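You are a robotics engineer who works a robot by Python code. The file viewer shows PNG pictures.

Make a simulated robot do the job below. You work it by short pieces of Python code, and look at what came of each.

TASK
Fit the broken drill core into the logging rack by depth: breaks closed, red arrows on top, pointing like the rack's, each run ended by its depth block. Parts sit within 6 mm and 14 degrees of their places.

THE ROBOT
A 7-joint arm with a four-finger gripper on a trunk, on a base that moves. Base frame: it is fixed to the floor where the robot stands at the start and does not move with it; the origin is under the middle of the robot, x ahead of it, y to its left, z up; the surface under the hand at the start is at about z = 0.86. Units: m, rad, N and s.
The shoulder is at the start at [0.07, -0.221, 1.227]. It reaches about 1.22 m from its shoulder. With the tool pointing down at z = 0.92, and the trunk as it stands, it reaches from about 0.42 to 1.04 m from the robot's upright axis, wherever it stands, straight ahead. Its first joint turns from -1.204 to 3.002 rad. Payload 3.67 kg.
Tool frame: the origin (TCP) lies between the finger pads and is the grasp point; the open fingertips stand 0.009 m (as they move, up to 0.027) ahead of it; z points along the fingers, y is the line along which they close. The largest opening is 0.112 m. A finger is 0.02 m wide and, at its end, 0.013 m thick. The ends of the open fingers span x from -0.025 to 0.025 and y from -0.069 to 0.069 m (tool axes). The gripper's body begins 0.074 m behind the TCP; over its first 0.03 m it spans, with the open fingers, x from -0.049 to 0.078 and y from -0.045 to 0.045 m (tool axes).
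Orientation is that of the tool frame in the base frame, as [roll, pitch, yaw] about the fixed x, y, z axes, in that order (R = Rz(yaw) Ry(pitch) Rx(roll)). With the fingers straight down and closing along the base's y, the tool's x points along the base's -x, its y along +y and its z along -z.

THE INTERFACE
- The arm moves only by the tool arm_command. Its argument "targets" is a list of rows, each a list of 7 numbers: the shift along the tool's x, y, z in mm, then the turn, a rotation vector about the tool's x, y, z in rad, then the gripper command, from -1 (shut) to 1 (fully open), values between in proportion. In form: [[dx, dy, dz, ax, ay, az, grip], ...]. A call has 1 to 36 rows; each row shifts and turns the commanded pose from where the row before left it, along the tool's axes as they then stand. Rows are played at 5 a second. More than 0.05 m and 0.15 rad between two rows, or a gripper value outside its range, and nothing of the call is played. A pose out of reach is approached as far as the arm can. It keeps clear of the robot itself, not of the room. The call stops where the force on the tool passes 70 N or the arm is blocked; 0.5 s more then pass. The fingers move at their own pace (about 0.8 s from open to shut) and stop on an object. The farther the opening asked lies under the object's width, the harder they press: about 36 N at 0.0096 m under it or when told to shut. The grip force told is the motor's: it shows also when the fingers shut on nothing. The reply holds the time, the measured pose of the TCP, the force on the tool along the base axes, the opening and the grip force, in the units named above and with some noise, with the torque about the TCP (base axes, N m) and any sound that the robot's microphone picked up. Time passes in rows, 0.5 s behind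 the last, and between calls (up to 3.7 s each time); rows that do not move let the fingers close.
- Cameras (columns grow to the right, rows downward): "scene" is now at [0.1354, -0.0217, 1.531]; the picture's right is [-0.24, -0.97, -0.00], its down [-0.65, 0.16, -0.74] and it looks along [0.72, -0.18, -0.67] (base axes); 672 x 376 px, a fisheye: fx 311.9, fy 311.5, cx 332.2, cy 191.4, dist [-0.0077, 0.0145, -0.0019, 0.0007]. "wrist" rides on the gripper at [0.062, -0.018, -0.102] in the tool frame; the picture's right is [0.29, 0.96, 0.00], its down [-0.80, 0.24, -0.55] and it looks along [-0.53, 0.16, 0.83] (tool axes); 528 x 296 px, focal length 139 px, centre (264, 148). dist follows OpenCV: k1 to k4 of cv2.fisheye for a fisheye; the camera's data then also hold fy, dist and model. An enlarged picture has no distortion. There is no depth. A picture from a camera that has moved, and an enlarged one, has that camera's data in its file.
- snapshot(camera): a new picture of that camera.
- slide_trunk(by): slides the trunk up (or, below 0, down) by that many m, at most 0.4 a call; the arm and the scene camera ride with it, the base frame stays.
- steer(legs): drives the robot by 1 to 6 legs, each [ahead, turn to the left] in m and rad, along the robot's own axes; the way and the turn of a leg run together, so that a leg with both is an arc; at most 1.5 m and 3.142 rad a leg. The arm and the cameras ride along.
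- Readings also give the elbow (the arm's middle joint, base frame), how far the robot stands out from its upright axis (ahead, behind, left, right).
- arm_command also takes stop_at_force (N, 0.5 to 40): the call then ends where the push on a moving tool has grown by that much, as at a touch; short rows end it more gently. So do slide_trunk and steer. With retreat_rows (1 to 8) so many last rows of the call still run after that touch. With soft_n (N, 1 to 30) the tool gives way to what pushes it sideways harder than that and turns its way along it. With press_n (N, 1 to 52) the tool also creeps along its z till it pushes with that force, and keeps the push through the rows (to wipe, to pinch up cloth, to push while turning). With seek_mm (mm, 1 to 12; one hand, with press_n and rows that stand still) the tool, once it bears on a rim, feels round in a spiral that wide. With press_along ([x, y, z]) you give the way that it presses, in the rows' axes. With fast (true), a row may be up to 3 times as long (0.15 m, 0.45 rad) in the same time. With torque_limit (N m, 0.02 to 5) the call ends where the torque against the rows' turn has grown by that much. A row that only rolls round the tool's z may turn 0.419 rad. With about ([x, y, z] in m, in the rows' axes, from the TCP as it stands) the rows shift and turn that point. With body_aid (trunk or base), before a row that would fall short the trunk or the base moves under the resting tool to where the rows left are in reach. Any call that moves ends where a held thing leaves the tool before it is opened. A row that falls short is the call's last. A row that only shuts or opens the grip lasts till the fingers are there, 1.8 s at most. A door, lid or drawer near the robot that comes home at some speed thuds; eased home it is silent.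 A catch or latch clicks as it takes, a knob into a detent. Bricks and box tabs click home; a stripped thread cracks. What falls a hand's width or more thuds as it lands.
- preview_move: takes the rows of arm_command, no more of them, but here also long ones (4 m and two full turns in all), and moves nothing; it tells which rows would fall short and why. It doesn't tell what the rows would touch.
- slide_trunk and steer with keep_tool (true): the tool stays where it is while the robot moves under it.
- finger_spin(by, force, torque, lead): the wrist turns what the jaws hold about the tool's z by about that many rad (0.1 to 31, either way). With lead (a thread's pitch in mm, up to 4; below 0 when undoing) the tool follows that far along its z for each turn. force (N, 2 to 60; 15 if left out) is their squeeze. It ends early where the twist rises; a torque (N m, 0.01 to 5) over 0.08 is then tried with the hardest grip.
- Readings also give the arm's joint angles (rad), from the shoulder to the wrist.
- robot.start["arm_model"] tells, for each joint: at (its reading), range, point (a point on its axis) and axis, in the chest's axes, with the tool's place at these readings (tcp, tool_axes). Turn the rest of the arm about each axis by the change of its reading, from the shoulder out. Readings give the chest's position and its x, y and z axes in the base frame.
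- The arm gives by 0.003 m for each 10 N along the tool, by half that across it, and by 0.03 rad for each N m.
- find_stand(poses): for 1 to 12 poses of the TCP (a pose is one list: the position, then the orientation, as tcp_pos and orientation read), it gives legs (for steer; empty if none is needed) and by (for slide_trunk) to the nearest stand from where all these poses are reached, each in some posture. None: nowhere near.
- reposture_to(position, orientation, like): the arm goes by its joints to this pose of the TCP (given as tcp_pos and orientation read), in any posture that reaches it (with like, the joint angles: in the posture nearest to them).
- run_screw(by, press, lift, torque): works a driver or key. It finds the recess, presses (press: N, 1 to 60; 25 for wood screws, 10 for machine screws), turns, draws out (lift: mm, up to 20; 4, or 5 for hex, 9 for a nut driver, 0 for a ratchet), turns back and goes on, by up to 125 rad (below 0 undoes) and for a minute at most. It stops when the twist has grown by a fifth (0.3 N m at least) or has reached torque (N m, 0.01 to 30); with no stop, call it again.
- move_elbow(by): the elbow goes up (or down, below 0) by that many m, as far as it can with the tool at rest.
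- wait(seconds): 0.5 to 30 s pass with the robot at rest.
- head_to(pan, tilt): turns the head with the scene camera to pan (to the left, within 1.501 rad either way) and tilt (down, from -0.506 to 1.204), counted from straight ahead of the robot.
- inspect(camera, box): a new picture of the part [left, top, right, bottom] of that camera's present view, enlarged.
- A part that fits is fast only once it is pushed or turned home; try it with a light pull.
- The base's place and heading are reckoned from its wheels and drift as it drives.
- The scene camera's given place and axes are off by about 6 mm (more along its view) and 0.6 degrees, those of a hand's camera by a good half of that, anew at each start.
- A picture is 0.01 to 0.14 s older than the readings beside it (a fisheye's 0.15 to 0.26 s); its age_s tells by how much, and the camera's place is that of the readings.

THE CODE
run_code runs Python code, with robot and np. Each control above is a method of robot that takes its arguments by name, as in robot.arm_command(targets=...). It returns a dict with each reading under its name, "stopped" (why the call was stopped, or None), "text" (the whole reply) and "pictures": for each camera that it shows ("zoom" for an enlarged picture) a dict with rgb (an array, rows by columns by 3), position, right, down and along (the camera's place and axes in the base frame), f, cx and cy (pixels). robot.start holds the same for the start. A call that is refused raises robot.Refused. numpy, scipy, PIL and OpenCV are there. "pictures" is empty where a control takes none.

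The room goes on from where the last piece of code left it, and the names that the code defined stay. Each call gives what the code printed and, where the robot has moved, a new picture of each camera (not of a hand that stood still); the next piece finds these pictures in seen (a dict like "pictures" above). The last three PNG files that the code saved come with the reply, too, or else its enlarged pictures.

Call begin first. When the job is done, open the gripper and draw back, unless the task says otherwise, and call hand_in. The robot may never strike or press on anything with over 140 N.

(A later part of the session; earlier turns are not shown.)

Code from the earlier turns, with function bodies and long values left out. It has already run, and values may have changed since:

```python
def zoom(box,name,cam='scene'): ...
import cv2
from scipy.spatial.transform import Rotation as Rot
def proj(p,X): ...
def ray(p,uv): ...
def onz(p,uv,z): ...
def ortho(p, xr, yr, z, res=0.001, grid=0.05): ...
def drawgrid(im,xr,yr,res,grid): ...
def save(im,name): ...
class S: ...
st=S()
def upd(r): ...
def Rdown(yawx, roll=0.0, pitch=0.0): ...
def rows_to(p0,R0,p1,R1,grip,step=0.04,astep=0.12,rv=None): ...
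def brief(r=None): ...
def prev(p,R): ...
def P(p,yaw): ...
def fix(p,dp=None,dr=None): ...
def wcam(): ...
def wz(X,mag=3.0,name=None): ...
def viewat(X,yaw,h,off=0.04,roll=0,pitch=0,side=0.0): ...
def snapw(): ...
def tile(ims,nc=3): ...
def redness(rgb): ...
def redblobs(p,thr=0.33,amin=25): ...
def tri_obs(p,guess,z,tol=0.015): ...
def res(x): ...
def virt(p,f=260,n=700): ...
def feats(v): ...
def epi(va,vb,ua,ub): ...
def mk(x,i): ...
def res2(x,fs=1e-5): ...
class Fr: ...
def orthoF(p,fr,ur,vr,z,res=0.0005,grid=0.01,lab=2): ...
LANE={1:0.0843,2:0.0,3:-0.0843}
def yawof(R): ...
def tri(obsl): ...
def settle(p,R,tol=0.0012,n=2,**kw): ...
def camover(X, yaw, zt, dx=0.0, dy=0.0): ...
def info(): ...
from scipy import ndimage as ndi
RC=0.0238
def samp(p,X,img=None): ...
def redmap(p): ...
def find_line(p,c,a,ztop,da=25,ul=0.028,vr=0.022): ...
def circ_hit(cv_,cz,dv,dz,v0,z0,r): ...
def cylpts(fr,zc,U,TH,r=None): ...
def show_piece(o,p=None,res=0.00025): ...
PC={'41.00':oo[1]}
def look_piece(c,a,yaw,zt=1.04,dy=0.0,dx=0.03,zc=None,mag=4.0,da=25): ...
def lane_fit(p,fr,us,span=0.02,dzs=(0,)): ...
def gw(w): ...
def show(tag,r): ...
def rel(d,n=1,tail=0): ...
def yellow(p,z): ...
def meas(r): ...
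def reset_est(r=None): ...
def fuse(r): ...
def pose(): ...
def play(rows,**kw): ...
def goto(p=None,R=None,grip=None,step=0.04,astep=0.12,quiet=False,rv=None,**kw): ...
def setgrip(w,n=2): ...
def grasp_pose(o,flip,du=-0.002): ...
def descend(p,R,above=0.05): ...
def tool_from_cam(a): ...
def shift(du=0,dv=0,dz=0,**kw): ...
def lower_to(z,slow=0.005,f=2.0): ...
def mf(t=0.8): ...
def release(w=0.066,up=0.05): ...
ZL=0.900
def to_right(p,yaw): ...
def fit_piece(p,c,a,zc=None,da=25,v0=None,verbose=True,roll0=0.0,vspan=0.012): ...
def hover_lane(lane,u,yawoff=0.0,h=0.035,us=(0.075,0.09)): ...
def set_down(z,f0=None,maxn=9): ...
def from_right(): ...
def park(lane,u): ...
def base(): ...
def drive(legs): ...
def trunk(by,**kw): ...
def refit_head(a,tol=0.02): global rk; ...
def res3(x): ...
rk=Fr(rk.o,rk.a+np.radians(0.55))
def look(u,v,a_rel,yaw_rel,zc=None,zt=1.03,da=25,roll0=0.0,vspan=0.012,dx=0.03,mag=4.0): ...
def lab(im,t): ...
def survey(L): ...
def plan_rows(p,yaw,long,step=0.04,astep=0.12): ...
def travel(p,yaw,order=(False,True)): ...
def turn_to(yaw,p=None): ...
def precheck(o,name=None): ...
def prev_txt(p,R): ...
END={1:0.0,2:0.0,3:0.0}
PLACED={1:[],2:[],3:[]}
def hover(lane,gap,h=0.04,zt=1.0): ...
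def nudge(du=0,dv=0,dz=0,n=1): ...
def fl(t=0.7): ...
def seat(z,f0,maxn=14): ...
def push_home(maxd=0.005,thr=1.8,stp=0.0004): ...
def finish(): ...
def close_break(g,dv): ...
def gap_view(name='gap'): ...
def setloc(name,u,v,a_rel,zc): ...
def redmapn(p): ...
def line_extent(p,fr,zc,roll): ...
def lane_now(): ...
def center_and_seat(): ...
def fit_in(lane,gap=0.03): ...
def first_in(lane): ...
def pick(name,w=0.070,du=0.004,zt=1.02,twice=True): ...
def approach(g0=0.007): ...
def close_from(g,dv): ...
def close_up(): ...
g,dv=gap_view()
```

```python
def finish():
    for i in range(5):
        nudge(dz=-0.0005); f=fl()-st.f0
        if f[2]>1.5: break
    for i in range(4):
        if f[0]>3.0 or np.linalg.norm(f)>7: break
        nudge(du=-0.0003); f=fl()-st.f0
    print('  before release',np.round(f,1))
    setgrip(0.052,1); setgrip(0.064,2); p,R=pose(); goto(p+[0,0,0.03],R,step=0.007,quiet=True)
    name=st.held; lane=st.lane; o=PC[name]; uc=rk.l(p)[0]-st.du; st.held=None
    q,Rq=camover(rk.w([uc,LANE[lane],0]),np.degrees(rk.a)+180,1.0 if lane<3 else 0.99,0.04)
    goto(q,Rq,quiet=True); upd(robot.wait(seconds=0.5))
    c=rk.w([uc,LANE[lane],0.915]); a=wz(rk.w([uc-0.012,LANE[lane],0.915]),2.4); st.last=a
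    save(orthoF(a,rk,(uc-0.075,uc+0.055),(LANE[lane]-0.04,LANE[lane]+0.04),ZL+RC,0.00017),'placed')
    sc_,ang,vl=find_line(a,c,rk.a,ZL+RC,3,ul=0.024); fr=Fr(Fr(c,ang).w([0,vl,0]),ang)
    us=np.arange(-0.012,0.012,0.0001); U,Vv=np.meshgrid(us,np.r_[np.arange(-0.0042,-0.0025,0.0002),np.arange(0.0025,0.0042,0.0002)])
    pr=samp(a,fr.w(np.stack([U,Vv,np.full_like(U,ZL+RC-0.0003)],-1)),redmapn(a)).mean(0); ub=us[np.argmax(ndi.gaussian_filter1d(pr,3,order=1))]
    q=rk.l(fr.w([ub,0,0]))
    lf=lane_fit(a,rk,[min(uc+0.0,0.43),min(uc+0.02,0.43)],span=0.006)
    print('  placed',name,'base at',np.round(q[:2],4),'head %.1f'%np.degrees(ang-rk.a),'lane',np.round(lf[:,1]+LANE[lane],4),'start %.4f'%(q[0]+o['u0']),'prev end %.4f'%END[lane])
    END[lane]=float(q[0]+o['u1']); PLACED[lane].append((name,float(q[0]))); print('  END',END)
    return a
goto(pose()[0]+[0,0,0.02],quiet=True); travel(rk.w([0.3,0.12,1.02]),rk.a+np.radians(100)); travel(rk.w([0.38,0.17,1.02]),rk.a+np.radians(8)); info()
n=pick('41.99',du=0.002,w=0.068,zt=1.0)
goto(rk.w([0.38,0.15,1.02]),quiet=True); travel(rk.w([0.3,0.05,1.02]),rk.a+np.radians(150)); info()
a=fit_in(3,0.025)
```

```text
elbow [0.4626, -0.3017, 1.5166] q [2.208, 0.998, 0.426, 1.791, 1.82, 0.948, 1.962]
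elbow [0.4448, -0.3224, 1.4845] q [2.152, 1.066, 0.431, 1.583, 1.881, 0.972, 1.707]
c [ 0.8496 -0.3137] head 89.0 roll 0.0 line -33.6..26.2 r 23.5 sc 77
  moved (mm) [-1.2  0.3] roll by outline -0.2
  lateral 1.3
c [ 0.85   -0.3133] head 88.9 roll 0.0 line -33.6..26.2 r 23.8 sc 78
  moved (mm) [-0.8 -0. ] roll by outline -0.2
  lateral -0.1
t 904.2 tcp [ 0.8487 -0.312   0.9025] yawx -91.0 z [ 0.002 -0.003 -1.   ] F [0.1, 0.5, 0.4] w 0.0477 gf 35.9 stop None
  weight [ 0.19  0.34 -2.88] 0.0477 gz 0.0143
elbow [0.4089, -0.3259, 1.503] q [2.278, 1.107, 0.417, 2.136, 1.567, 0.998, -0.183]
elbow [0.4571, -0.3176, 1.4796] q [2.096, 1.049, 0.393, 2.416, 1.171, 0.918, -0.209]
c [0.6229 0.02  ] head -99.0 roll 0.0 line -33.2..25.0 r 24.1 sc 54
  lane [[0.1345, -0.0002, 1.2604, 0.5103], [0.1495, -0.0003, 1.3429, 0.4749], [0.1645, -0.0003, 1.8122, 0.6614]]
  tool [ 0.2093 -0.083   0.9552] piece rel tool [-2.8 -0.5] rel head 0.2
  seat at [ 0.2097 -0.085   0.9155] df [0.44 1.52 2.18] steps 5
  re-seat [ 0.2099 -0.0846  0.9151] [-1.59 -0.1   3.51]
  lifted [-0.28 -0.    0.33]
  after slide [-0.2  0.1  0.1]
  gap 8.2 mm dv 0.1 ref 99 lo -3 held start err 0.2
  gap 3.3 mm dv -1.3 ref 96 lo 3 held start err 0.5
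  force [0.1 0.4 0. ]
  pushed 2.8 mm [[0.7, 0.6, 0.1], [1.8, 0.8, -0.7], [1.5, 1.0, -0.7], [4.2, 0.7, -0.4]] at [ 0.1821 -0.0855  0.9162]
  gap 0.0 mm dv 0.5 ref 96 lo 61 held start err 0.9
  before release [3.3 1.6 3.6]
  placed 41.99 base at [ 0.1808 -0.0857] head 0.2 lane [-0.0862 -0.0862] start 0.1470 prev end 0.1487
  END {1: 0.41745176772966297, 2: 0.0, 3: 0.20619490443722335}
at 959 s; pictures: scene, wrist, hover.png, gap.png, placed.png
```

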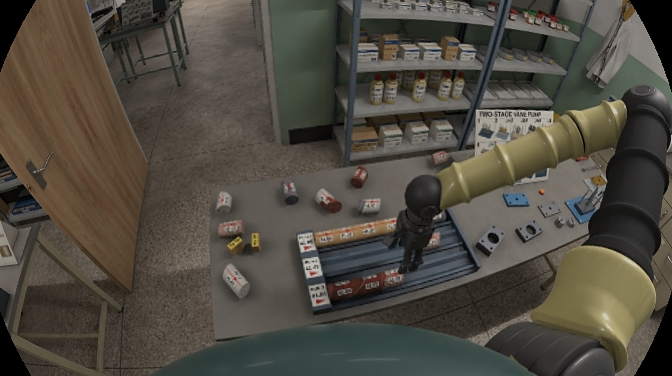

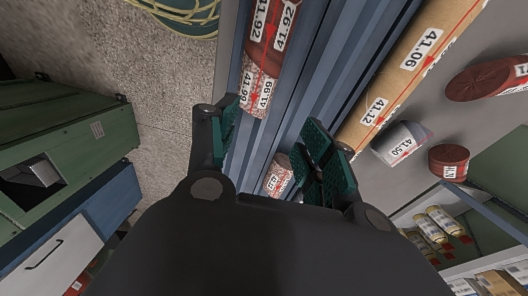

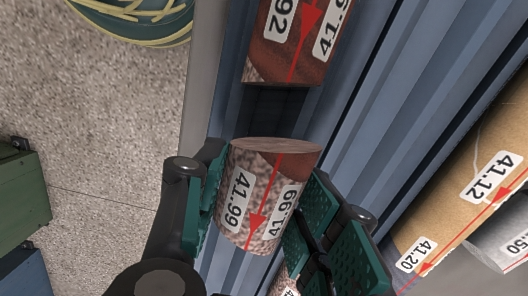

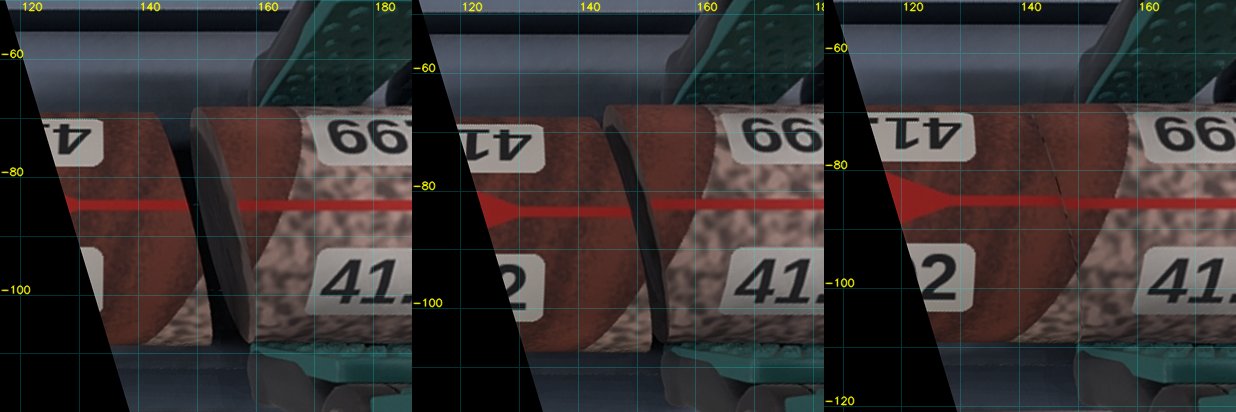

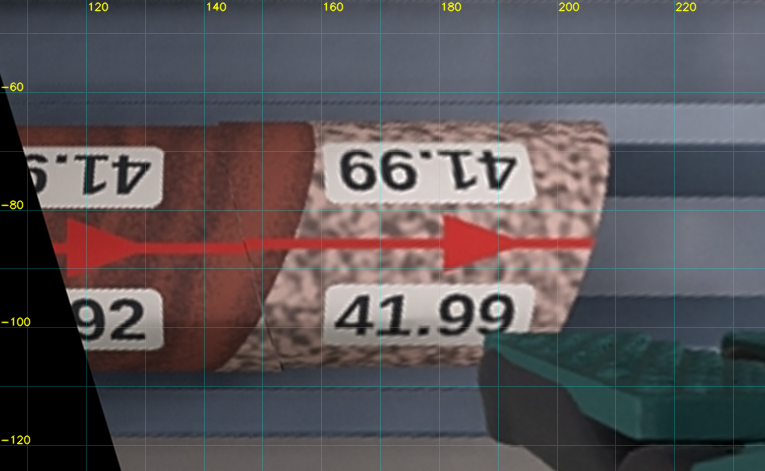

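```python
ZB=0.9085
def fit_block(a,c,z,rad=0.035):
    fr=Fr(c,rk.a); res=0.0002; im=orthoF(a,fr,(-0.05,0.05),(-0.05,0.05),z,res,grid=0).astype(float)
    m=(im[...,1]>0.8*im[...,0])&(im[...,2]<0.62*im[...,1])&(im[...,0]>60)&(im[...,0]>im[...,2]*1.5)
    m=ndi.binary_fill_holes(ndi.binary_closing(ndi.binary_opening(m,np.ones((3,3))),np.ones((9,9))))
    l,n=ndi.label(m); best=None
    for k in range(1,n+1):
        pts=np.argwhere(l==k)
        if len(pts)<5000: continue
        d=np.linalg.norm(pts.mean(0)-250)
        if best is None or d<best[0]: best=(d,pts)
    pts=best[1]; uv=np.stack([(pts[:,1]+0.5)*res-0.05,0.05-(pts[:,0]+0.5)*res],1)
    (cu,cv_),(w,h),ang=cv2.minAreaRect((uv*1000).astype(np.float32))
    if w<h: w,h=h,w; ang+=90
    f=Fr(fr.w([cu/1000,cv_/1000,0]),rk.a+np.radians(ang))
    print('  block at',np.round(rk.l(f.o)[:2],4),'long axis %.1f'%(ang%180),'label %.1f x %.1f'%(w,h))
    return dict(fr=f,z=z,view=a,w=w,h=h)
def show_block(b): return orthoF(b['view'],b['fr'],(-0.05,0.05),(-0.035,0.035),b['z'],0.0002)
def look_block(u,v,yaw_rel,z=ZB,zt=1.01,dx=0.025):
    c=rk.w([u,v,z]); p,R=camover(c,np.degrees(rk.a)+yaw_rel,zt,dx,0); q=pose()[0]
    if q[2]<zt-0.01: goto([q[0],q[1],zt],quiet=True)
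    travel(p,yawof(R)); upd(robot.wait(seconds=0.5)); a=wz(c,3.2); st.last=a; info()
    return fit_block(a,c,z)
BK={}
BK['41.42']=look_block(-0.232,0.1195,180)
BK['41.84']=look_block(-0.17,0.118,180)
save(tile([show_block(BK[k]) for k in BK],2),'a')
```

```text
elbow [0.7556, 0.0079, 1.492] q [1.852, 0.213, 0.948, 1.78, 1.765, 0.981, -0.138]
  block at [-0.2333  0.1189] long axis 35.4 label 44.0 x 17.9
elbow [0.7327, -0.0421, 1.5006] q [1.88, 0.312, 0.911, 1.861, 1.735, 0.963, -0.162]
  block at [-0.1708  0.1182] long axis 85.6 label 44.2 x 17.9
at 964 s; pictures: scene, wrist, a.png
```

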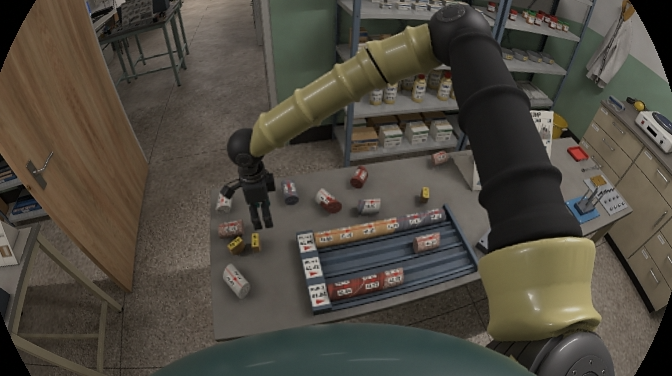

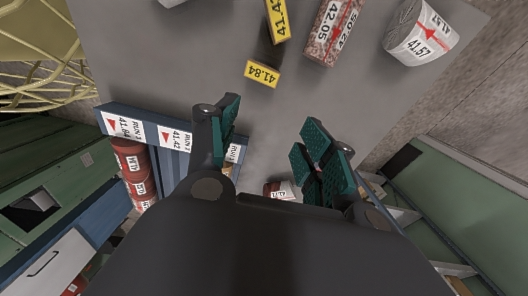

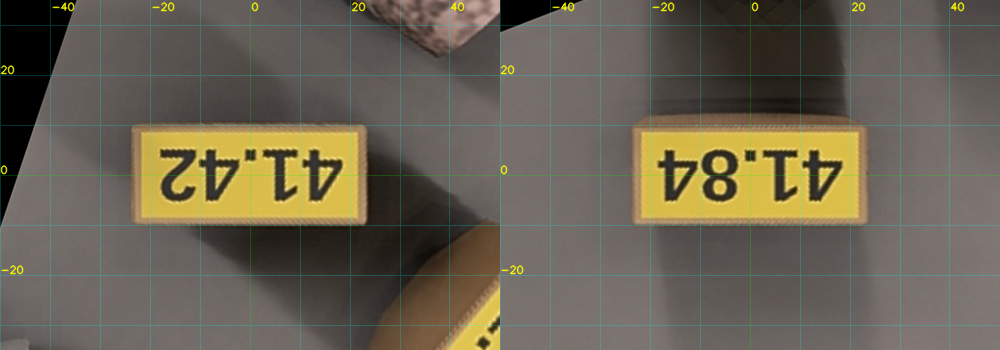

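```python
BX=0.016; BZ=0.011
def block_pose(b,yaw_hint):
    a=b['fr'].a+np.pi/2
    if np.cos(a-yaw_hint)<0: a+=np.pi
    R=Rdown(a); return b['fr'].w([0,0,b['z']+BZ])-R[:,0]*BX,R
def pick_block(name,yaw_rel,w=0.062,zt=1.0):
    b=BK[name]; hint=rk.a+np.radians(yaw_rel); p,R=block_pose(b,hint); st.grip=gw(w)
    q=pose()[0]
    if q[2]<zt-0.005: goto([q[0],q[1],zt],quiet=True)
    travel(np.array([p[0],p[1],zt]),yawof(R)); info()
    t=prev_txt(p,R)
    if not t.startswith('every'): raise RuntimeError(t)
    goto(p+[0,0,0.04],R,step=0.02,quiet=True)
    for hh in (0.018,0.0):
        upd(robot.wait(seconds=0.5)); c=b['fr'].w([0,0,b['z']]); a=wz(c,2.6); st.last=a; n=fit_block(a,c,b['z']); save(show_block(n),'pre')
        if np.linalg.norm(n['fr'].o-b['fr'].o)>0.005 or abs(n['w']-44)>2 or abs(n['h']-18)>1.5: raise RuntimeError('block not where it was')
        pt,Rt=tool_from_cam(a); p2,R2=block_pose(n,hint); p0,R0=pose(); tgt=p0+(p2-pt); tgt[2]=0.5*(tgt[2]+p[2]); print('  off',np.round((p2-pt)@R2*1e3,1))
        Rn=R0@Rot.from_rotvec([0,0,Rot.from_matrix(Rt.T@R2).as_rotvec()[2]]).as_matrix()
        goto([tgt[0],tgt[1],p0[2]-0.003],Rn,quiet=True)
        r=goto(tgt+[0,0,hh],Rn,stop_at_force=3,step=0.006,quiet=True)
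        if r['stopped']: raise RuntimeError('stopped on the way down')
    setgrip(0.052,1); setgrip(0.036,2); brief()
    a=wz(tgt,2.0); st.bz=tool_from_cam(a)[0][2]-b['z']; print('  bz %.4f'%st.bz); st.a0=a
    st.held=name; return tgt,Rn
tgt,Rn=pick_block('41.84',180)
save(st.a0['rgb'],'a')
def szoom(X,half=22,name='s'):
    s_=robot.snapshot(camera='scene')['pictures']['scene']; uv=proj(s_,X); return zoom([int(uv[0]-half*1.5),int(uv[1]-half*1.5),int(uv[0]+half*1.5),int(uv[1]+half*1.5)],name)
z=szoom(tgt,30)
```

```text
elbow [0.7429, -0.0226, 1.4986] q [1.873, 0.271, 0.906, 1.878, 1.716, 0.942, -0.019]
  block at [-0.1709  0.1179] long axis 85.6 label 44.0 x 17.8
  off [-0.7  0.  39.6]
  block at [-0.1714  0.1181] long axis 85.5 label 44.4 x 17.9
  off [ 0.3 -2.3 18.4]
t 972.4 tcp [0.8775 0.3454 0.9188] yawx 76.9 z [ 0.004 -0.002 -1.   ] F [-0.7, 0.2, 0.4] w 0.0474 gf 35.4 stop None
  bz 0.0115
s (672, 672, 3) {'position': array([0.3605, 0.349 , 1.6663]), 'right': array([-3.855e-01, -9.227e-01, -2.000e-04]), 'down': array([-0.6943,  0.2902, -0.6586]), 'along': array([ 0.6077, -0.2538, -0.7525]), 'f': 2118.5, 'cx': 829.9, 'cy': 1.2, 'age_s': 0.191}
at 972 s; pictures: scene, wrist, pre.png, a.png, s.png
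```

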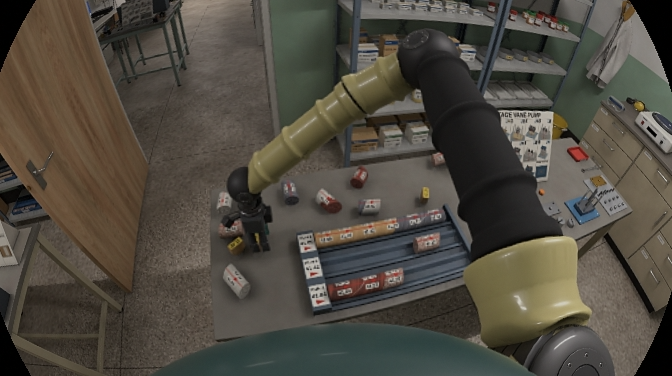

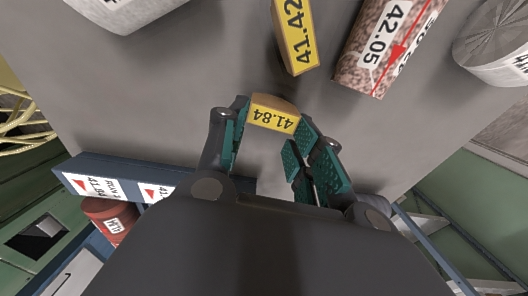

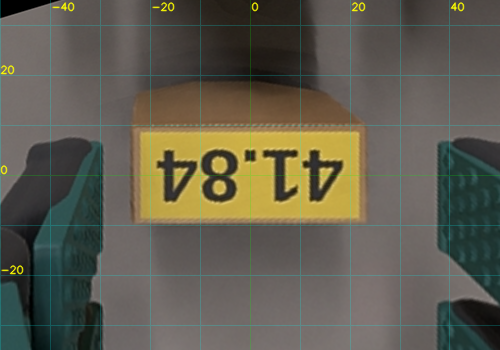

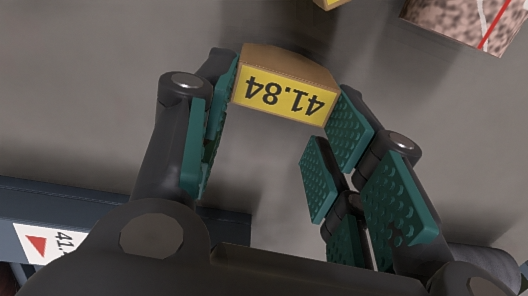

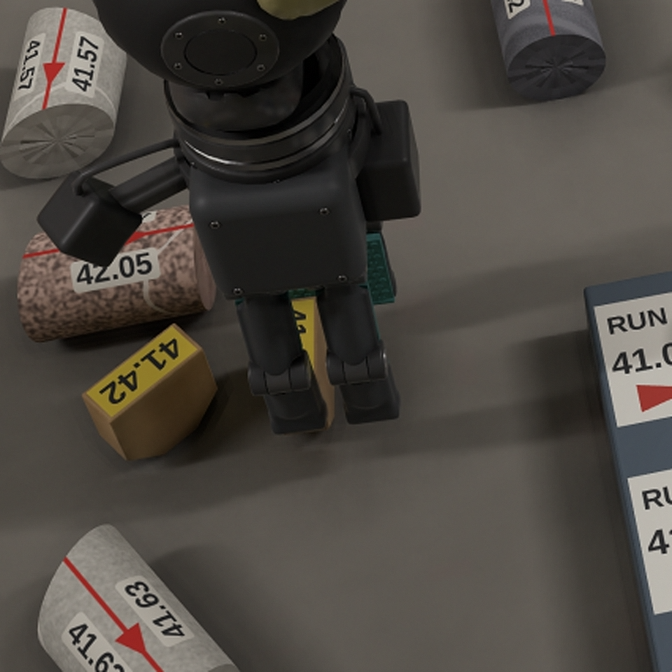

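```python
goto(tgt+[0,0,0.05],Rn,step=0.01,quiet=True); print(st.r['width'])
R=Rdown(rk.a+np.pi); p=rk.w([-0.13,0.0,ZB+st.bz])-R[:,0]*BX
goto(p+[0,0,0.05],R,quiet=True); goto(p+[0,0,0.012],R,quiet=True,step=0.01); st.f0=fl(1.0)
f=seat(p[2]+0.001,st.f0)
if f[2]>1.2:
    setgrip(0.052,1); setgrip(0.062,2); q,R=pose(); goto(q+[0,0,0.03],R,step=0.007,quiet=True); st.held=None
    BK['41.84']=look_block(-0.13,0.0,180); save(show_block(BK['41.84']),'a')
```

```text
0.0474
  seat at [-1.138e-01 -2.000e-04  9.190e-01] df [ 0.5  -0.35  2.63] steps 8
elbow [0.7107, -0.071, 1.5332] q [1.955, 0.37, 0.834, 2.157, 1.571, 0.89, 0.091]
  block at [-0.1304 -0.0004] long axis 89.4 label 43.9 x 17.7
at 994 s; pictures: scene, wrist, a.png
```

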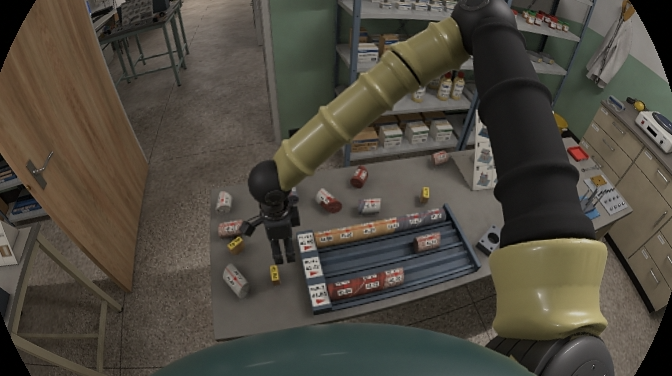

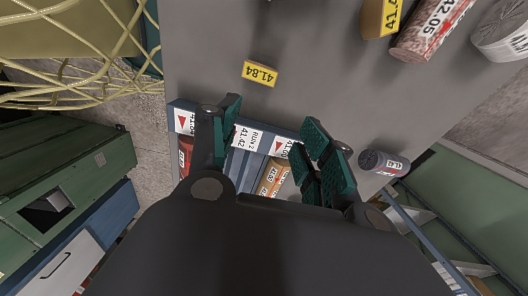

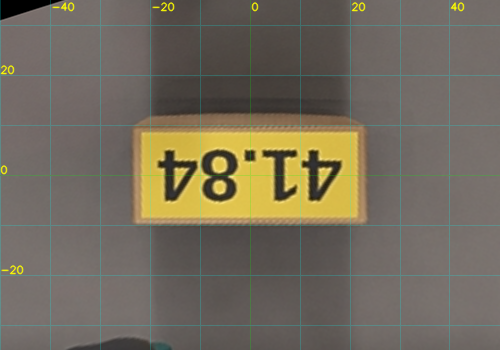

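```python
tgt,Rn=pick_block('41.42',125,w=0.060)
goto(tgt+[0,0,0.05],Rn,step=0.01,quiet=True); goto([tgt[0],tgt[1],1.02],Rn,quiet=True)
def block_view(lane,name='bv'):
    upd(robot.wait(seconds=0.5)); p,R=pose(); a=wz(p+R@np.array([0.03,0,0.02]),2.0); st.last=a; pt,_=tool_from_cam(a); pl=rk.l(pt)
    zt=pt[2]-st.bz; b=fit_block(a,pt+R[:,0]*BX,zt); bl=rk.l(b['fr'].o)
    us=np.arange(END[lane]-0.02,END[lane]+0.008,0.0001); vs=LANE[lane]+np.arange(-0.005,0.005,0.0001); U,Vv=np.meshgrid(us,vs)
    I=samp(a,rk.w(np.stack([U,Vv,np.full_like(U,ZL+RC)],-1)),redmap(a)); pr=ndi.uniform_filter1d(I,8,axis=0).max(0); ref=np.median(pr[:80])
    k=np.argmax((pr<0.6*ref)&(np.arange(len(pr))>80)); ue=us[k]
    m=I[:,60:130].mean(1); w=np.clip(m-0.5*(m.max()+np.median(m)),0,None); vl=(vs*w).sum()/w.sum()
    g=bl[0]-0.010-ue; dv=vl-bl[1]; ang=(np.degrees(b['fr'].a-rk.a))%180-90
    print('  tool',np.round(pl,4),'core end %.4f line v %.4f'%(ue,vl),'gap %.1f dv %.1f turn %.1f'%(g*1e3,dv*1e3,ang))
    save(tile([a['rgb'],orthoF(a,rk,(END[lane]-0.04,END[lane]+0.06),(LANE[lane]-0.037,LANE[lane]+0.037),ZL+RC,0.00025)],2),name)
    return g,dv,ang
def block_hover(lane):
    R=Rdown(rk.a+np.pi); p=rk.w([END[lane]+0.014+BX,LANE[lane],1.02]); travel(p,rk.a+np.pi); info()
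    p[2]=0.99; goto(p,R,step=0.01,quiet=True); return block_view(lane)
g,dv,ang=block_hover(1)
```

```text
elbow [0.7627, 0.0409, 1.5026] q [1.869, 0.143, 0.929, 1.815, 1.765, 0.932, 0.901]
  block at [-0.2314  0.1183] long axis 35.1 label 44.4 x 18.2
  off [-0.5  1.2 41.3]
  block at [-0.2324  0.119 ] long axis 35.2 label 44.2 x 18.0
  off [ 0.6 -0.2 17.9]
t 1004.1 tcp [0.8772 0.4144 0.9191] yawx 25.8 z [ 0.005  0.001 -1.   ] F [0.1, -0.8, -0.7] w 0.0473 gf 34.6 stop None
  bz 0.0108
elbow [0.3227, -0.356, 1.4428] q [2.323, 1.323, 0.44, 1.922, 1.595, 1.143, -1.063]
  block at [0.4314 0.0859] long axis 90.0 label 44.0 x 17.8
  tool [0.448  0.0854 0.9892] core end 0.4177 line v 0.0830 gap 3.7 dv -2.9 turn 0.0
at 1014 s; pictures: scene, wrist, pre.png, bv.png
```

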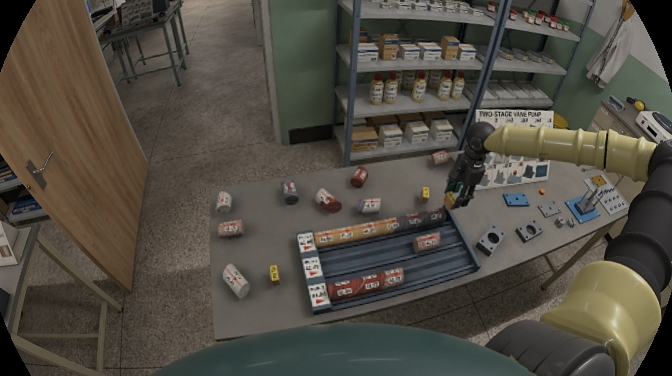

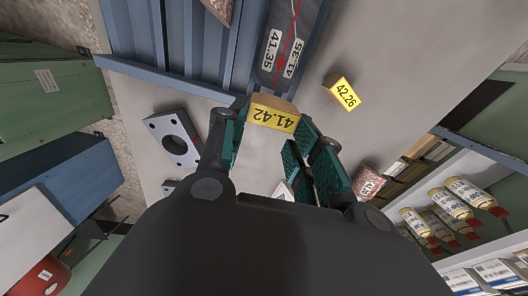

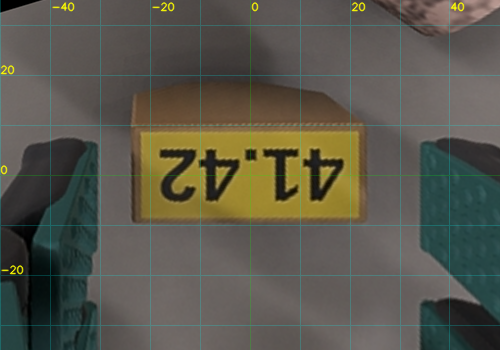

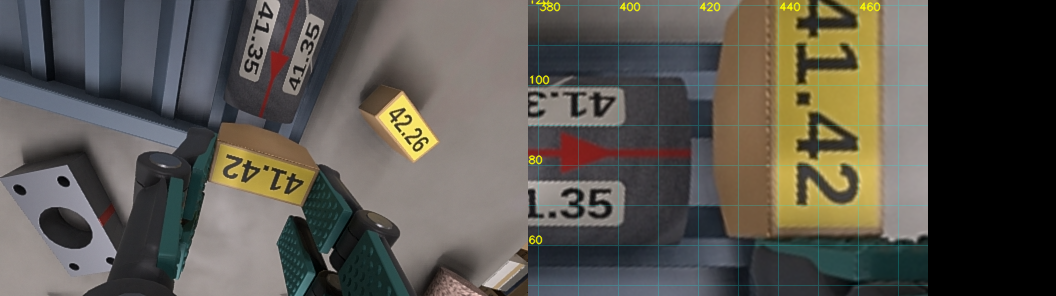

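```python
def block_down(lane,g,dv):
    nudge(dv=dv,du=(0.0038-g),n=2); st.f0=fl(1.0)
    for zt in (0.962,0.940):
        p,R=pose(); r=goto([p[0],p[1],zt],R,step=0.004,stop_at_force=3,quiet=True)
        if r['stopped']: raise RuntimeError('touched early')
        g,dv,ang=block_view(lane); print(np.round(fl()-st.f0,1))
        if abs(g-0.0035)>0.001 or abs(dv)>0.0006: nudge(dv=dv*0.8,du=(0.0035-g)*0.7)
    f=seat(0.8755+0.0435+st.bz+0.002,st.f0); return f
f=block_down(1,g,dv)
g,dv,ang=block_view(1)
```

```text
block at [0.4321 0.0839] long axis 90.0 label 44.2 x 17.6
  tool [0.4486 0.0833 0.9614] core end 0.4170 line v 0.0839 gap 5.2 dv -0.0 turn 0.0
[0.1 0.  0.2]
  block at [0.43  0.085] long axis 90.0 label 44.0 x 17.6
  tool [0.4465 0.0845 0.9385] core end 0.4173 line v 0.0845 gap 2.8 dv -0.5 turn 0.0
[ 0.3 -0.   0.2]
  seat at [0.4466 0.0834 0.9307] df [ 0.07 -0.05  1.92] steps 5
  block at [0.4312 0.0832] long axis 90.0 label 44.0 x 17.8
  tool [0.4478 0.0827 0.9329] core end 0.4190 line v 0.0832 gap 2.3 dv 0.0 turn 0.0
at 1029 s; pictures: scene, wrist, bv.png
```

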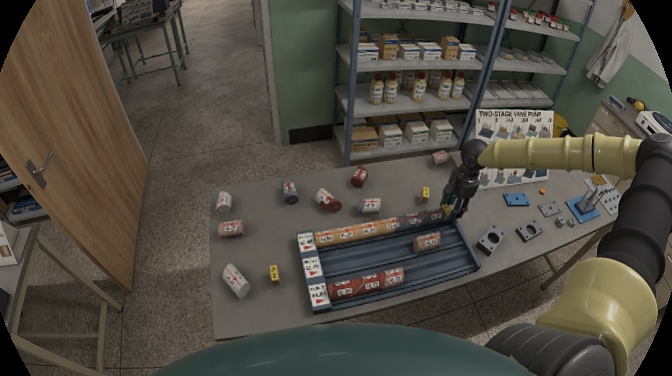

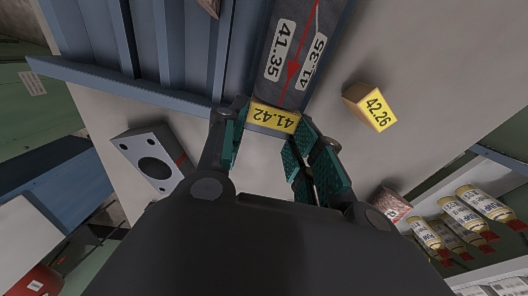

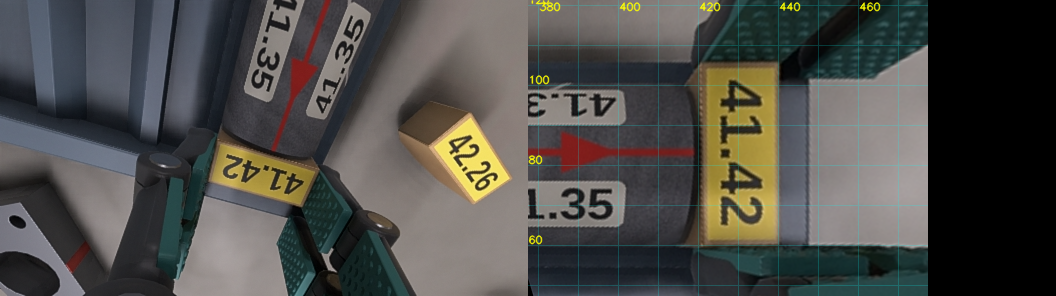

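```python
def block_home(lane,g):
    nudge(dz=0.001)
    if g>0.0015: nudge(du=-(g-0.0012))
    f=push_home(0.004,thr=2.0); g,dv,ang=block_view(lane)
    if f[0]<1.5: raise RuntimeError('no touch')
    for i in range(5):
        nudge(dz=-0.0005); f=fl()-st.f0
        if f[2]>1.2: break
    print('  before release',np.round(f,1))
    setgrip(0.052,1); setgrip(0.062,2); q,R=pose(); goto(q+[0,0,0.03],R,step=0.006,quiet=True); st.held=None
    c=rk.w([END[lane]+0.01,LANE[lane],0.919]); p,R=camover(c,np.degrees(rk.a)+180,1.0,0.012); goto(p,R,quiet=True); upd(robot.wait(seconds=0.5))
    a=wz(c,2.6); b=fit_block(a,c,0.919)
    save(orthoF(a,rk,(END[lane]-0.05,END[lane]+0.05),(LANE[lane]-0.04,LANE[lane]+0.04),0.919,0.00015),'placed')
block_home(1,g)
```

```text
pushed 1.6 mm [[-0.3, -0.1, 0.2], [-0.3, -0.2, 0.2], [0.3, -0.1, 0.2], [2.3, 0.3, -0.3]] at [0.4442 0.0837 0.9319]
  block at [0.4286 0.0837] long axis 90.0 label 44.2 x 17.6
  tool [0.4451 0.0831 0.933 ] core end 0.4182 line v 0.0836 gap 0.5 dv -0.1 turn 0.0
  before release [ 1.4 -1.   1.5]
  block at [0.4287 0.0842] long axis 90.0 label 44.0 x 17.8
at 1045 s; pictures: scene, wrist, bv.png, placed.png
```

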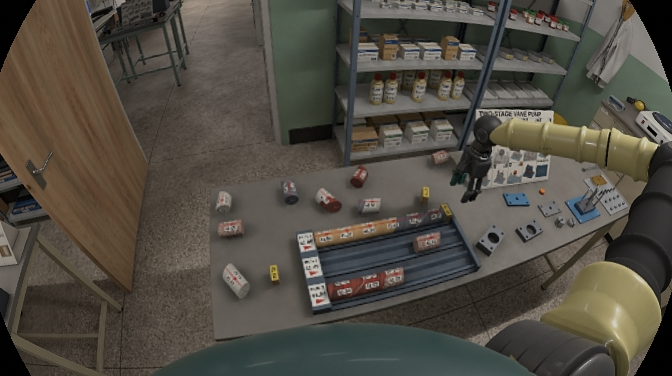

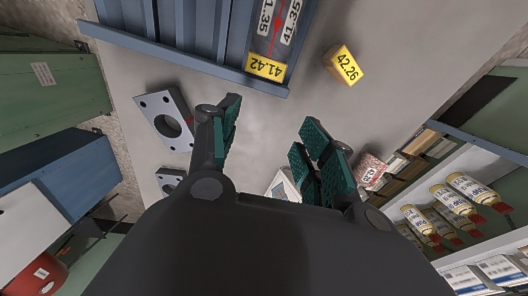

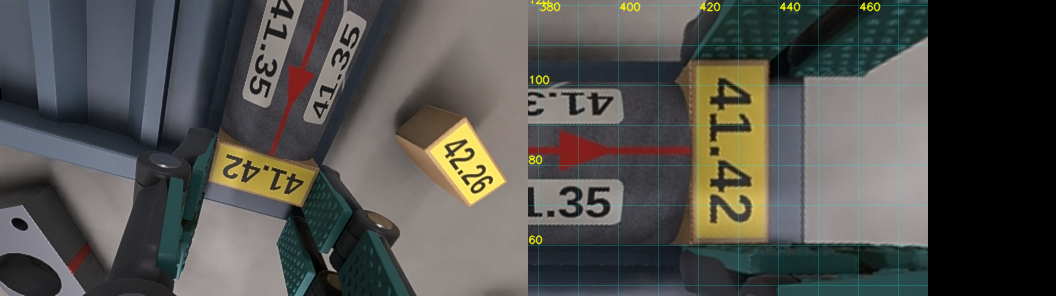

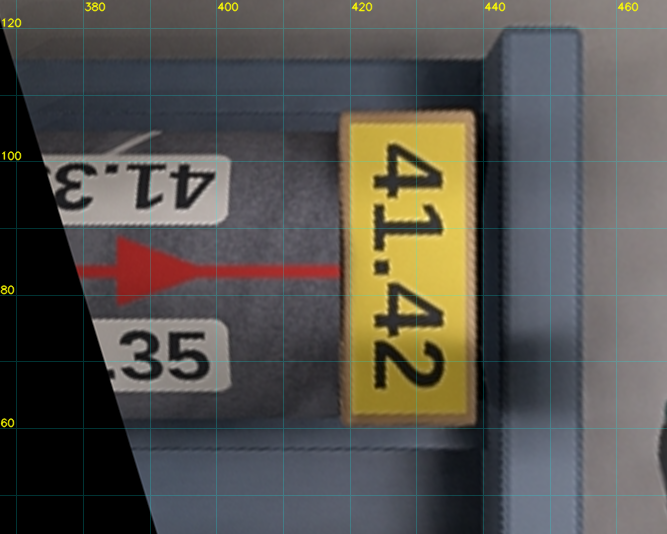

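```python
n=pick('42.05',du=0.0,w=0.068)
a=fit_in(3,0.025)
```

```text
elbow [0.7717, 0.0544, 1.4913] q [1.845, 0.113, 0.958, 1.607, 1.873, 1.005, -0.25]
c [0.9606 0.4205] head -98.3 roll -0.0 line -38.6..32.4 r 23.5 sc 79
  moved (mm) [-1.4  0.5] roll by outline -0.5
  lateral 0.8
c [0.9621 0.4209] head -98.3 roll 0.0 line -38.2..32.2 r 23.5 sc 74
  moved (mm) [-2.   1.9] roll by outline -0.5
  lateral 0.8
t 1057.9 tcp [0.962  0.4229 0.902 ] yawx 81.4 z [-0.002 -0.001 -1.   ] F [-0.7, 0.6, 1.4] w 0.0474 gf 35.8 stop None
  weight [-0.43 -0.17 -3.19] 0.0474 gz 0.0125
elbow [0.3959, -0.3326, 1.4872] q [2.281, 1.138, 0.185, 2.384, 1.208, 0.88, -0.384]
c [ 0.6097 -0.0438] head -99.0 roll 0.0 line -38.0..31.4 r 23.8 sc 57
  lane [[0.1946, -0.0005, 1.2516, 0.5292], [0.2096, -0.0006, 1.2447, 0.5432], [0.2246, -0.0005, 1.6862, 0.6759]]
  tool [ 0.2708 -0.0859  0.9513] piece rel tool [ 0.8 -0.5] rel head 0.2
  seat at [ 0.268  -0.085   0.9134] df [-0.72 -0.9   4.  ] steps 9
  lifted [-0.1  -0.3  -0.24]
  after slide [ 0.4 -0.7  0.8]
  gap 3.3 mm dv -0.4 ref 92 lo -1 held start err 0.4
  force [-0.  -0.1  0.3]
  pushed 2.4 mm [[0.1, -0.4, 1.2], [0.3, -2.6, 1.5], [0.9, -2.8, 1.5], [3.3, -2.3, 2.1]] at [ 0.2423 -0.0843  0.9152]
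  gap 0.0 mm dv -0.5 ref 87 lo 85 held start err 0.4
  before release [ 3.9 -2.6  2.1]
  placed 42.05 base at [ 0.2465 -0.085 ] head 0.0 lane [-0.0857 -0.0857] start 0.2081 prev end 0.2062
  END {1: 0.41745176772966297, 2: 0.0, 3: 0.27850575990306325}
at 1101 s; pictures: scene, wrist, hover.png, gap.png, placed.png
```

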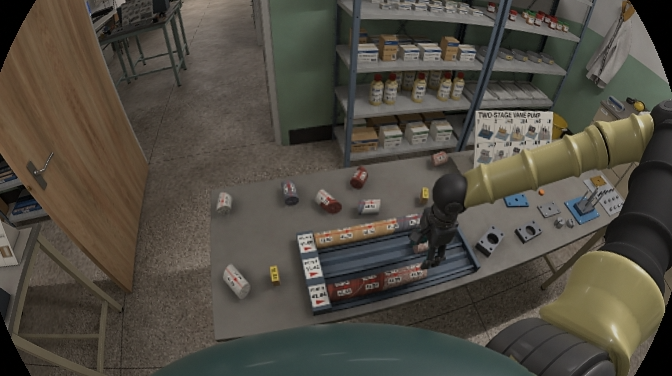

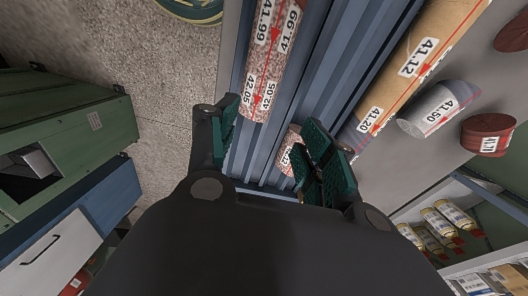

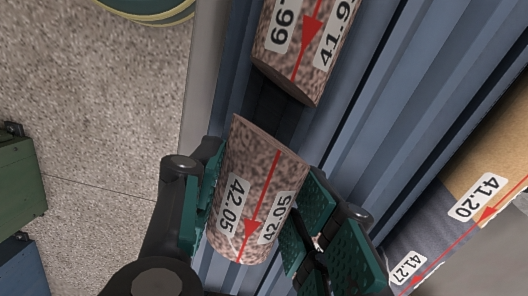

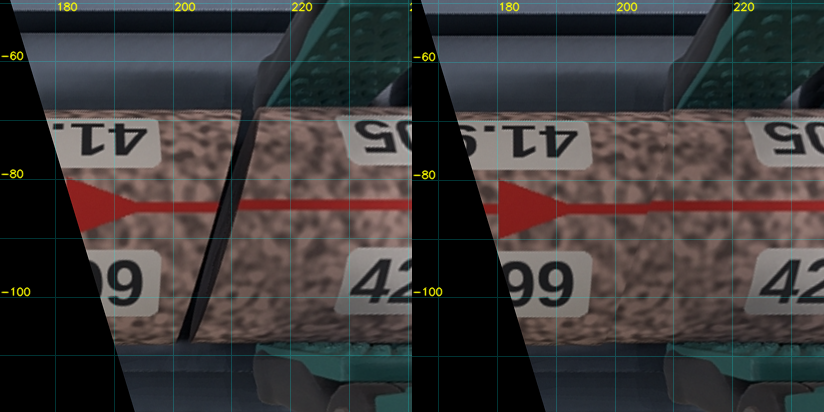

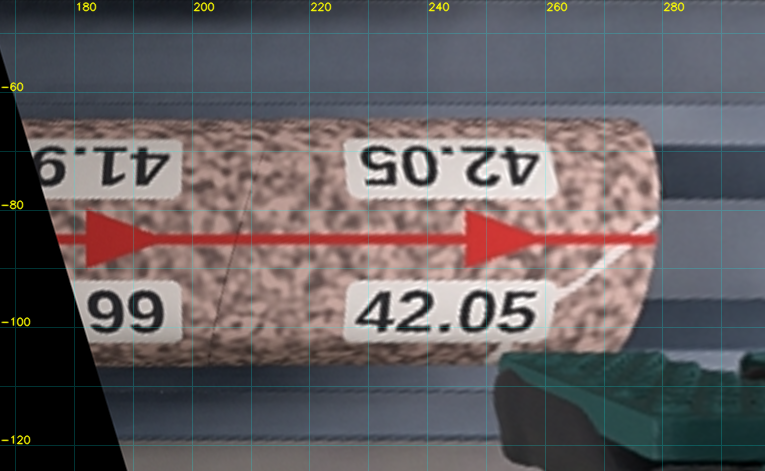

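```python
setloc('42.12',0.328,0.0,0,ZL)
n=pick('42.12',du=0.0,w=0.064,zt=1.0)
a=fit_in(3,0.022)
```

```text
elbow [0.3681, -0.3332, 1.515] q [2.424, 1.152, 0.18, 2.199, 1.497, 0.922, -0.714]
c [ 0.6858 -0.1121] head -99.3 roll 0.0 line -41.8..33.4 r 23.8 sc 78
  moved (mm) [-1.  -0.4] roll by outline 0.2
  lateral -4.3
c [ 0.6852 -0.1112] head -99.3 roll 0.0 line -42.0..33.6 r 23.8 sc 77
  moved (mm) [-1.8 -1.2] roll by outline 0.5
  lateral 4.3
t 1109.8 tcp [ 0.6854 -0.1102  0.9124] yawx 80.8 z [ 0.003 -0.    -1.   ] F [0.5, 0.5, -0.4] w 0.0476 gf 36.0 stop None
  weight [-0.27 -0.1  -3.6 ] 0.0476 gz 0.0124
elbow [0.3111, -0.3478, 1.4754] q [2.539, 1.274, -0.056, 2.311, 1.272, 0.913, -0.63]
c [ 0.6013 -0.1154] head -99.3 roll 0.0 line -41.4..34.8 r 23.8 sc 52
  lane [[0.2671, -0.0008, 1.2367, 0.5223], [0.2821, -0.0004, 1.2296, 0.5002], [0.2971, -0.0009, 1.8304, 0.7441]]
  tool [ 0.3426 -0.0836  0.9539] piece rel tool [1.  0.3] rel head -0.2
  seat at [ 0.3417 -0.086   0.9117] df [-1.2   2.13  5.26] steps 9
  lifted [ 0.1  -0.27 -0.26]
  after slide [ 0.1 -0.  -0.1]
  gap 6.9 mm dv 1.2 ref 86 lo -2 held start err 0.2
  gap 1.6 mm dv -0.6 ref 85 lo 7 held start err 0.1
  force [ 0.1  0.2 -0.1]
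  pushed 1.6 mm [[0.3, 0.1, -0.0], [0.0, 0.2, 0.0], [-0.1, -0.2, 0.1], [2.7, -1.1, -0.4]] at [ 0.3175 -0.0845  0.9137]
  gap 0.0 mm dv -0.7 ref 91 lo 63 held start err 0.3
  before release [ 4.8 -0.4  2.9]
  placed 42.12 base at [ 0.32  -0.083] head -0.2 lane [-0.0828 -0.0828] start 0.2784 prev end 0.2785
  END {1: 0.41745176772966297, 2: 0.0, 3: 0.35336633290845587}
at 1154 s; pictures: scene, wrist, hover.png, gap.png, placed.png
```

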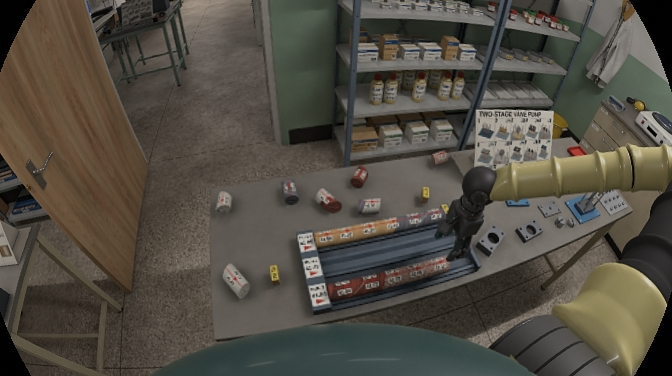

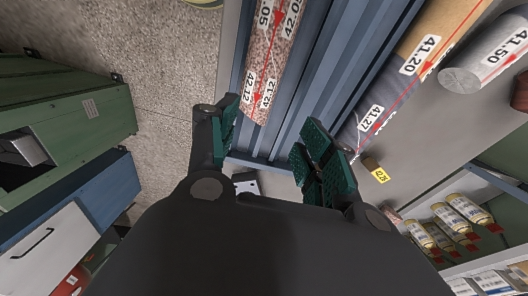

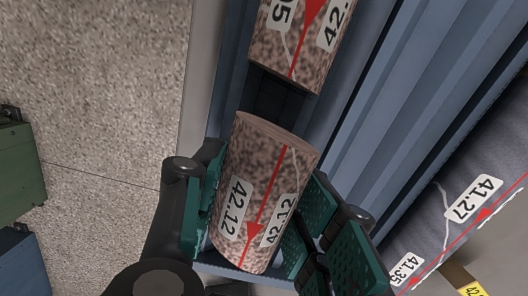

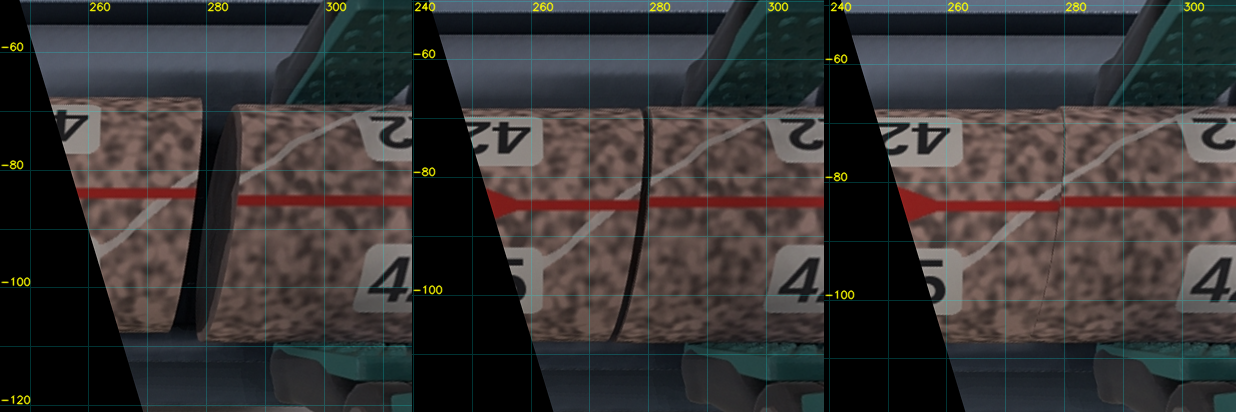

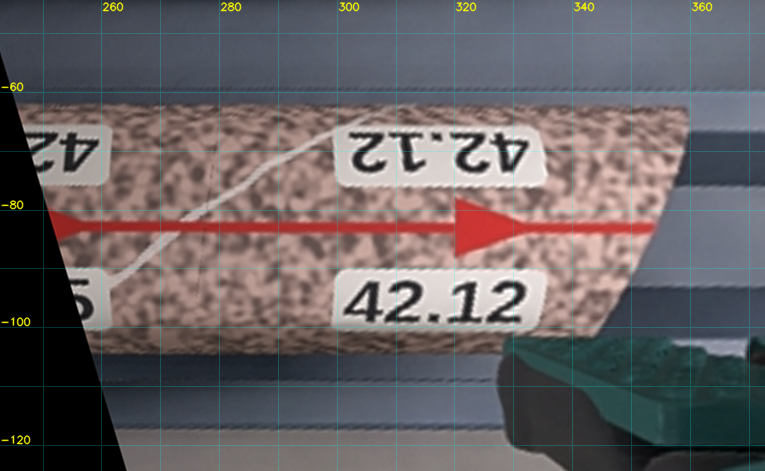

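```python
def pick(name,w=0.070,du=0.004,zt=1.02,hs=(0.03,0.016,0.0)):
    o=PC[name]; p,R=grasp_pose(o,True,du); st.grip=gw(w)
    q=pose()[0]
    if q[2]<zt-0.005: goto([q[0],q[1],zt],quiet=True)
    travel(np.array([p[0],p[1],zt]),yawof(R)); info()
    t=prev_txt(p,R)
    if not t.startswith('every'): raise RuntimeError(t)
    goto(p+[0,0,0.055],R,step=0.01,quiet=True)
    for hh in hs:
        upd(robot.wait(seconds=0.7)); n,d=precheck(o,'pre')
        if np.abs(d[:2]).max()>0.005 or abs((n['u1']-n['u0'])-(o['u1']-o['u0']))>0.004 or abs((n['fr'].a-o['fr'].a+np.pi)%(2*np.pi)-np.pi)>0.05: raise RuntimeError('piece not where it was')
        pt,Rt=tool_from_cam(n['view']); p2,R2=grasp_pose(n,True,du)
        p0,R0=pose(); tgt=p0+(p2-pt)*[0.75,0.75,1]; tgt[2]=0.5*(tgt[2]+p[2]); print('  off',np.round((p2-pt)@R2*1e3,1))
        Rn=R0@Rot.from_rotvec([0,0,Rot.from_matrix(Rt.T@R2).as_rotvec()[2]]).as_matrix()
        goto([tgt[0],tgt[1],p0[2]-0.003],Rn,quiet=True)
        r=goto(tgt+[0,0,hh],Rn,stop_at_force=4,step=0.006,quiet=True)
        if r['stopped']: raise RuntimeError('stopped on the way down')
    setgrip(0.034,2); brief()
    if not 0.045<st.r['width']<0.051: raise RuntimeError('odd width')
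    a=wz(tgt,2.2); st.gz=tool_from_cam(a)[0][2]-o['zc']
    goto(tgt+[0,0,0.05],Rn,step=0.01,quiet=True); f=mf(0.6); print('  weight',f,st.r['width'],'gz %.4f'%st.gz)
    goto([tgt[0],tgt[1],zt],Rn,quiet=True)
    st.held=name; st.du=du
    return n
travel(rk.w([0.42,0.3,1.01]),rk.a+np.radians(193)); info()
upd(robot.move_elbow(by=0.08)); info(); print(rk.l(st.r['elbow']))
n=pick('42.20',du=0.005,w=0.064,zt=0.99); print(rk.l(st.r['elbow']))
goto(rk.w([0.45,0.3,1.01]),quiet=True)
```

```text
elbow [0.5601, -0.2651, 1.4786] q [1.967, 0.846, 0.59, 1.37, 2.03, 0.997, -1.532]
elbow [0.6185, -0.1829, 1.5545] q [2.094, 0.593, 0.145, 1.37, 2.529, 0.77, -1.778]
[ 0.40753273 -0.05567087  1.5545    ]
elbow [0.6114, -0.2279, 1.4578] q [1.874, 0.717, 0.356, 0.974, 2.47, 0.981, -1.972]
c [ 0.9967 -0.3837] head -85.7 roll 0.0 line -35.8..28.2 r 23.8 sc 56
  moved (mm) [ 1.6 -0.6] roll by outline 0.0
  off [-1.1 -0.1 55.1]
c [ 0.9954 -0.384 ] head -85.7 roll 0.0 line -35.4..27.8 r 23.5 sc 52
  moved (mm) [ 1.8 -1.9] roll by outline -0.2
  off [ 1.  -1.8 30.4]
c [ 0.9962 -0.384 ] head -85.7 roll 0.0 line -35.6..27.4 r 23.5 sc 54
  moved (mm) [ 1.8 -1.1] roll by outline -0.2
  off [ 0.4  0.5 16.2]
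t 1170.0 tcp [ 0.9967 -0.3873  0.9022] yawx 94.1 z [-0.002 -0.    -1.   ] F [0.4, -0.8, 1.8] w 0.0477 gf 35.8 stop None
  weight [ 0.06  0.13 -2.95] 0.0477 gz 0.0135
[ 0.46307343 -0.06286326  1.4479    ]
at 1175 s; pictures: scene, wrist, pre.png
```

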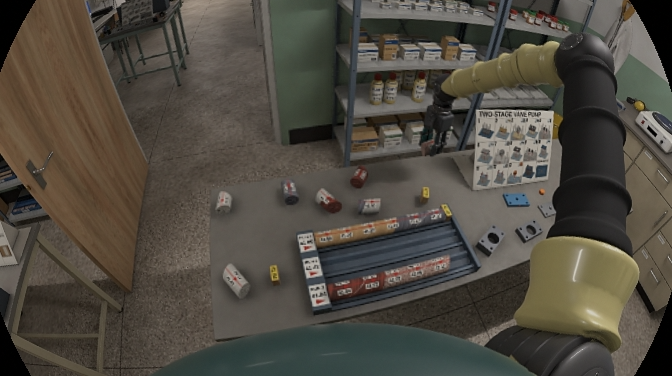

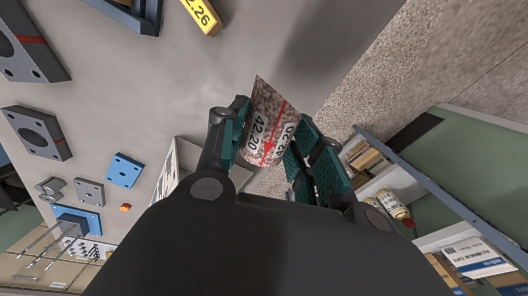

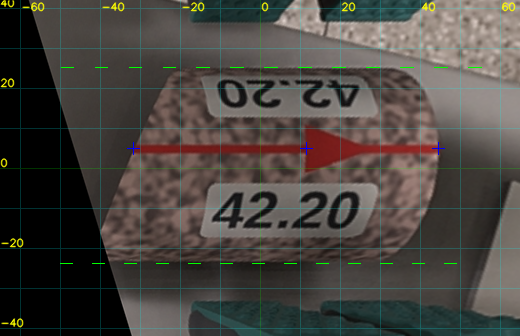

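```python
a=fit_in(3,0.012)
```

```text
elbow [0.5919, -0.1377, 1.6543] q [2.306, 0.461, -0.459, 2.238, 1.908, -0.063, -0.962]
c [ 0.594  -0.1747] head -99.0 roll 0.0 line -35.8..28.6 r 23.8 sc 48
  lane [[0.331, 0.0011, 1.2028, 0.534], [0.346, 0.0011, 1.2143, 0.5359], [0.361, 0.001, 1.2996, 0.5713]]
  tool [ 0.4077 -0.0813  0.9529] piece rel tool [-4.4  0.1] rel head 0.2
  seat at [ 0.4062 -0.0842  0.9136] df [-1.12 -1.37  3.69] steps 6
  lifted [0.32 0.07 0.08]
  after slide [ 0.1 -0.3 -0.1]
  gap 4.8 mm dv 0.6 ref 85 lo -4 held start err 0.4
  gap 2.3 mm dv 0.8 ref 88 lo 12 held start err 0.3
  force [-0.2 -0.4  1. ]
  pushed 2.8 mm [[0.1, 0.0, -0.3], [1.2, -0.7, 0.6], [0.9, -1.1, -0.1], [2.1, 0.0, 0.8]] at [ 0.3932 -0.0837  0.9137]
  gap 0.0 mm dv -0.5 ref 93 lo 87 held start err 0.8
  before release [5.3 0.1 1.3]
  placed 42.20 base at [ 0.3898 -0.0842] head 0.0 lane [-0.0846 -0.0842] start 0.3542 prev end 0.3534
  END {1: 0.41745176772966297, 2: 0.0, 3: 0.4181856954173156}
at 1220 s; pictures: scene, wrist, hover.png, gap.png, placed.png
```

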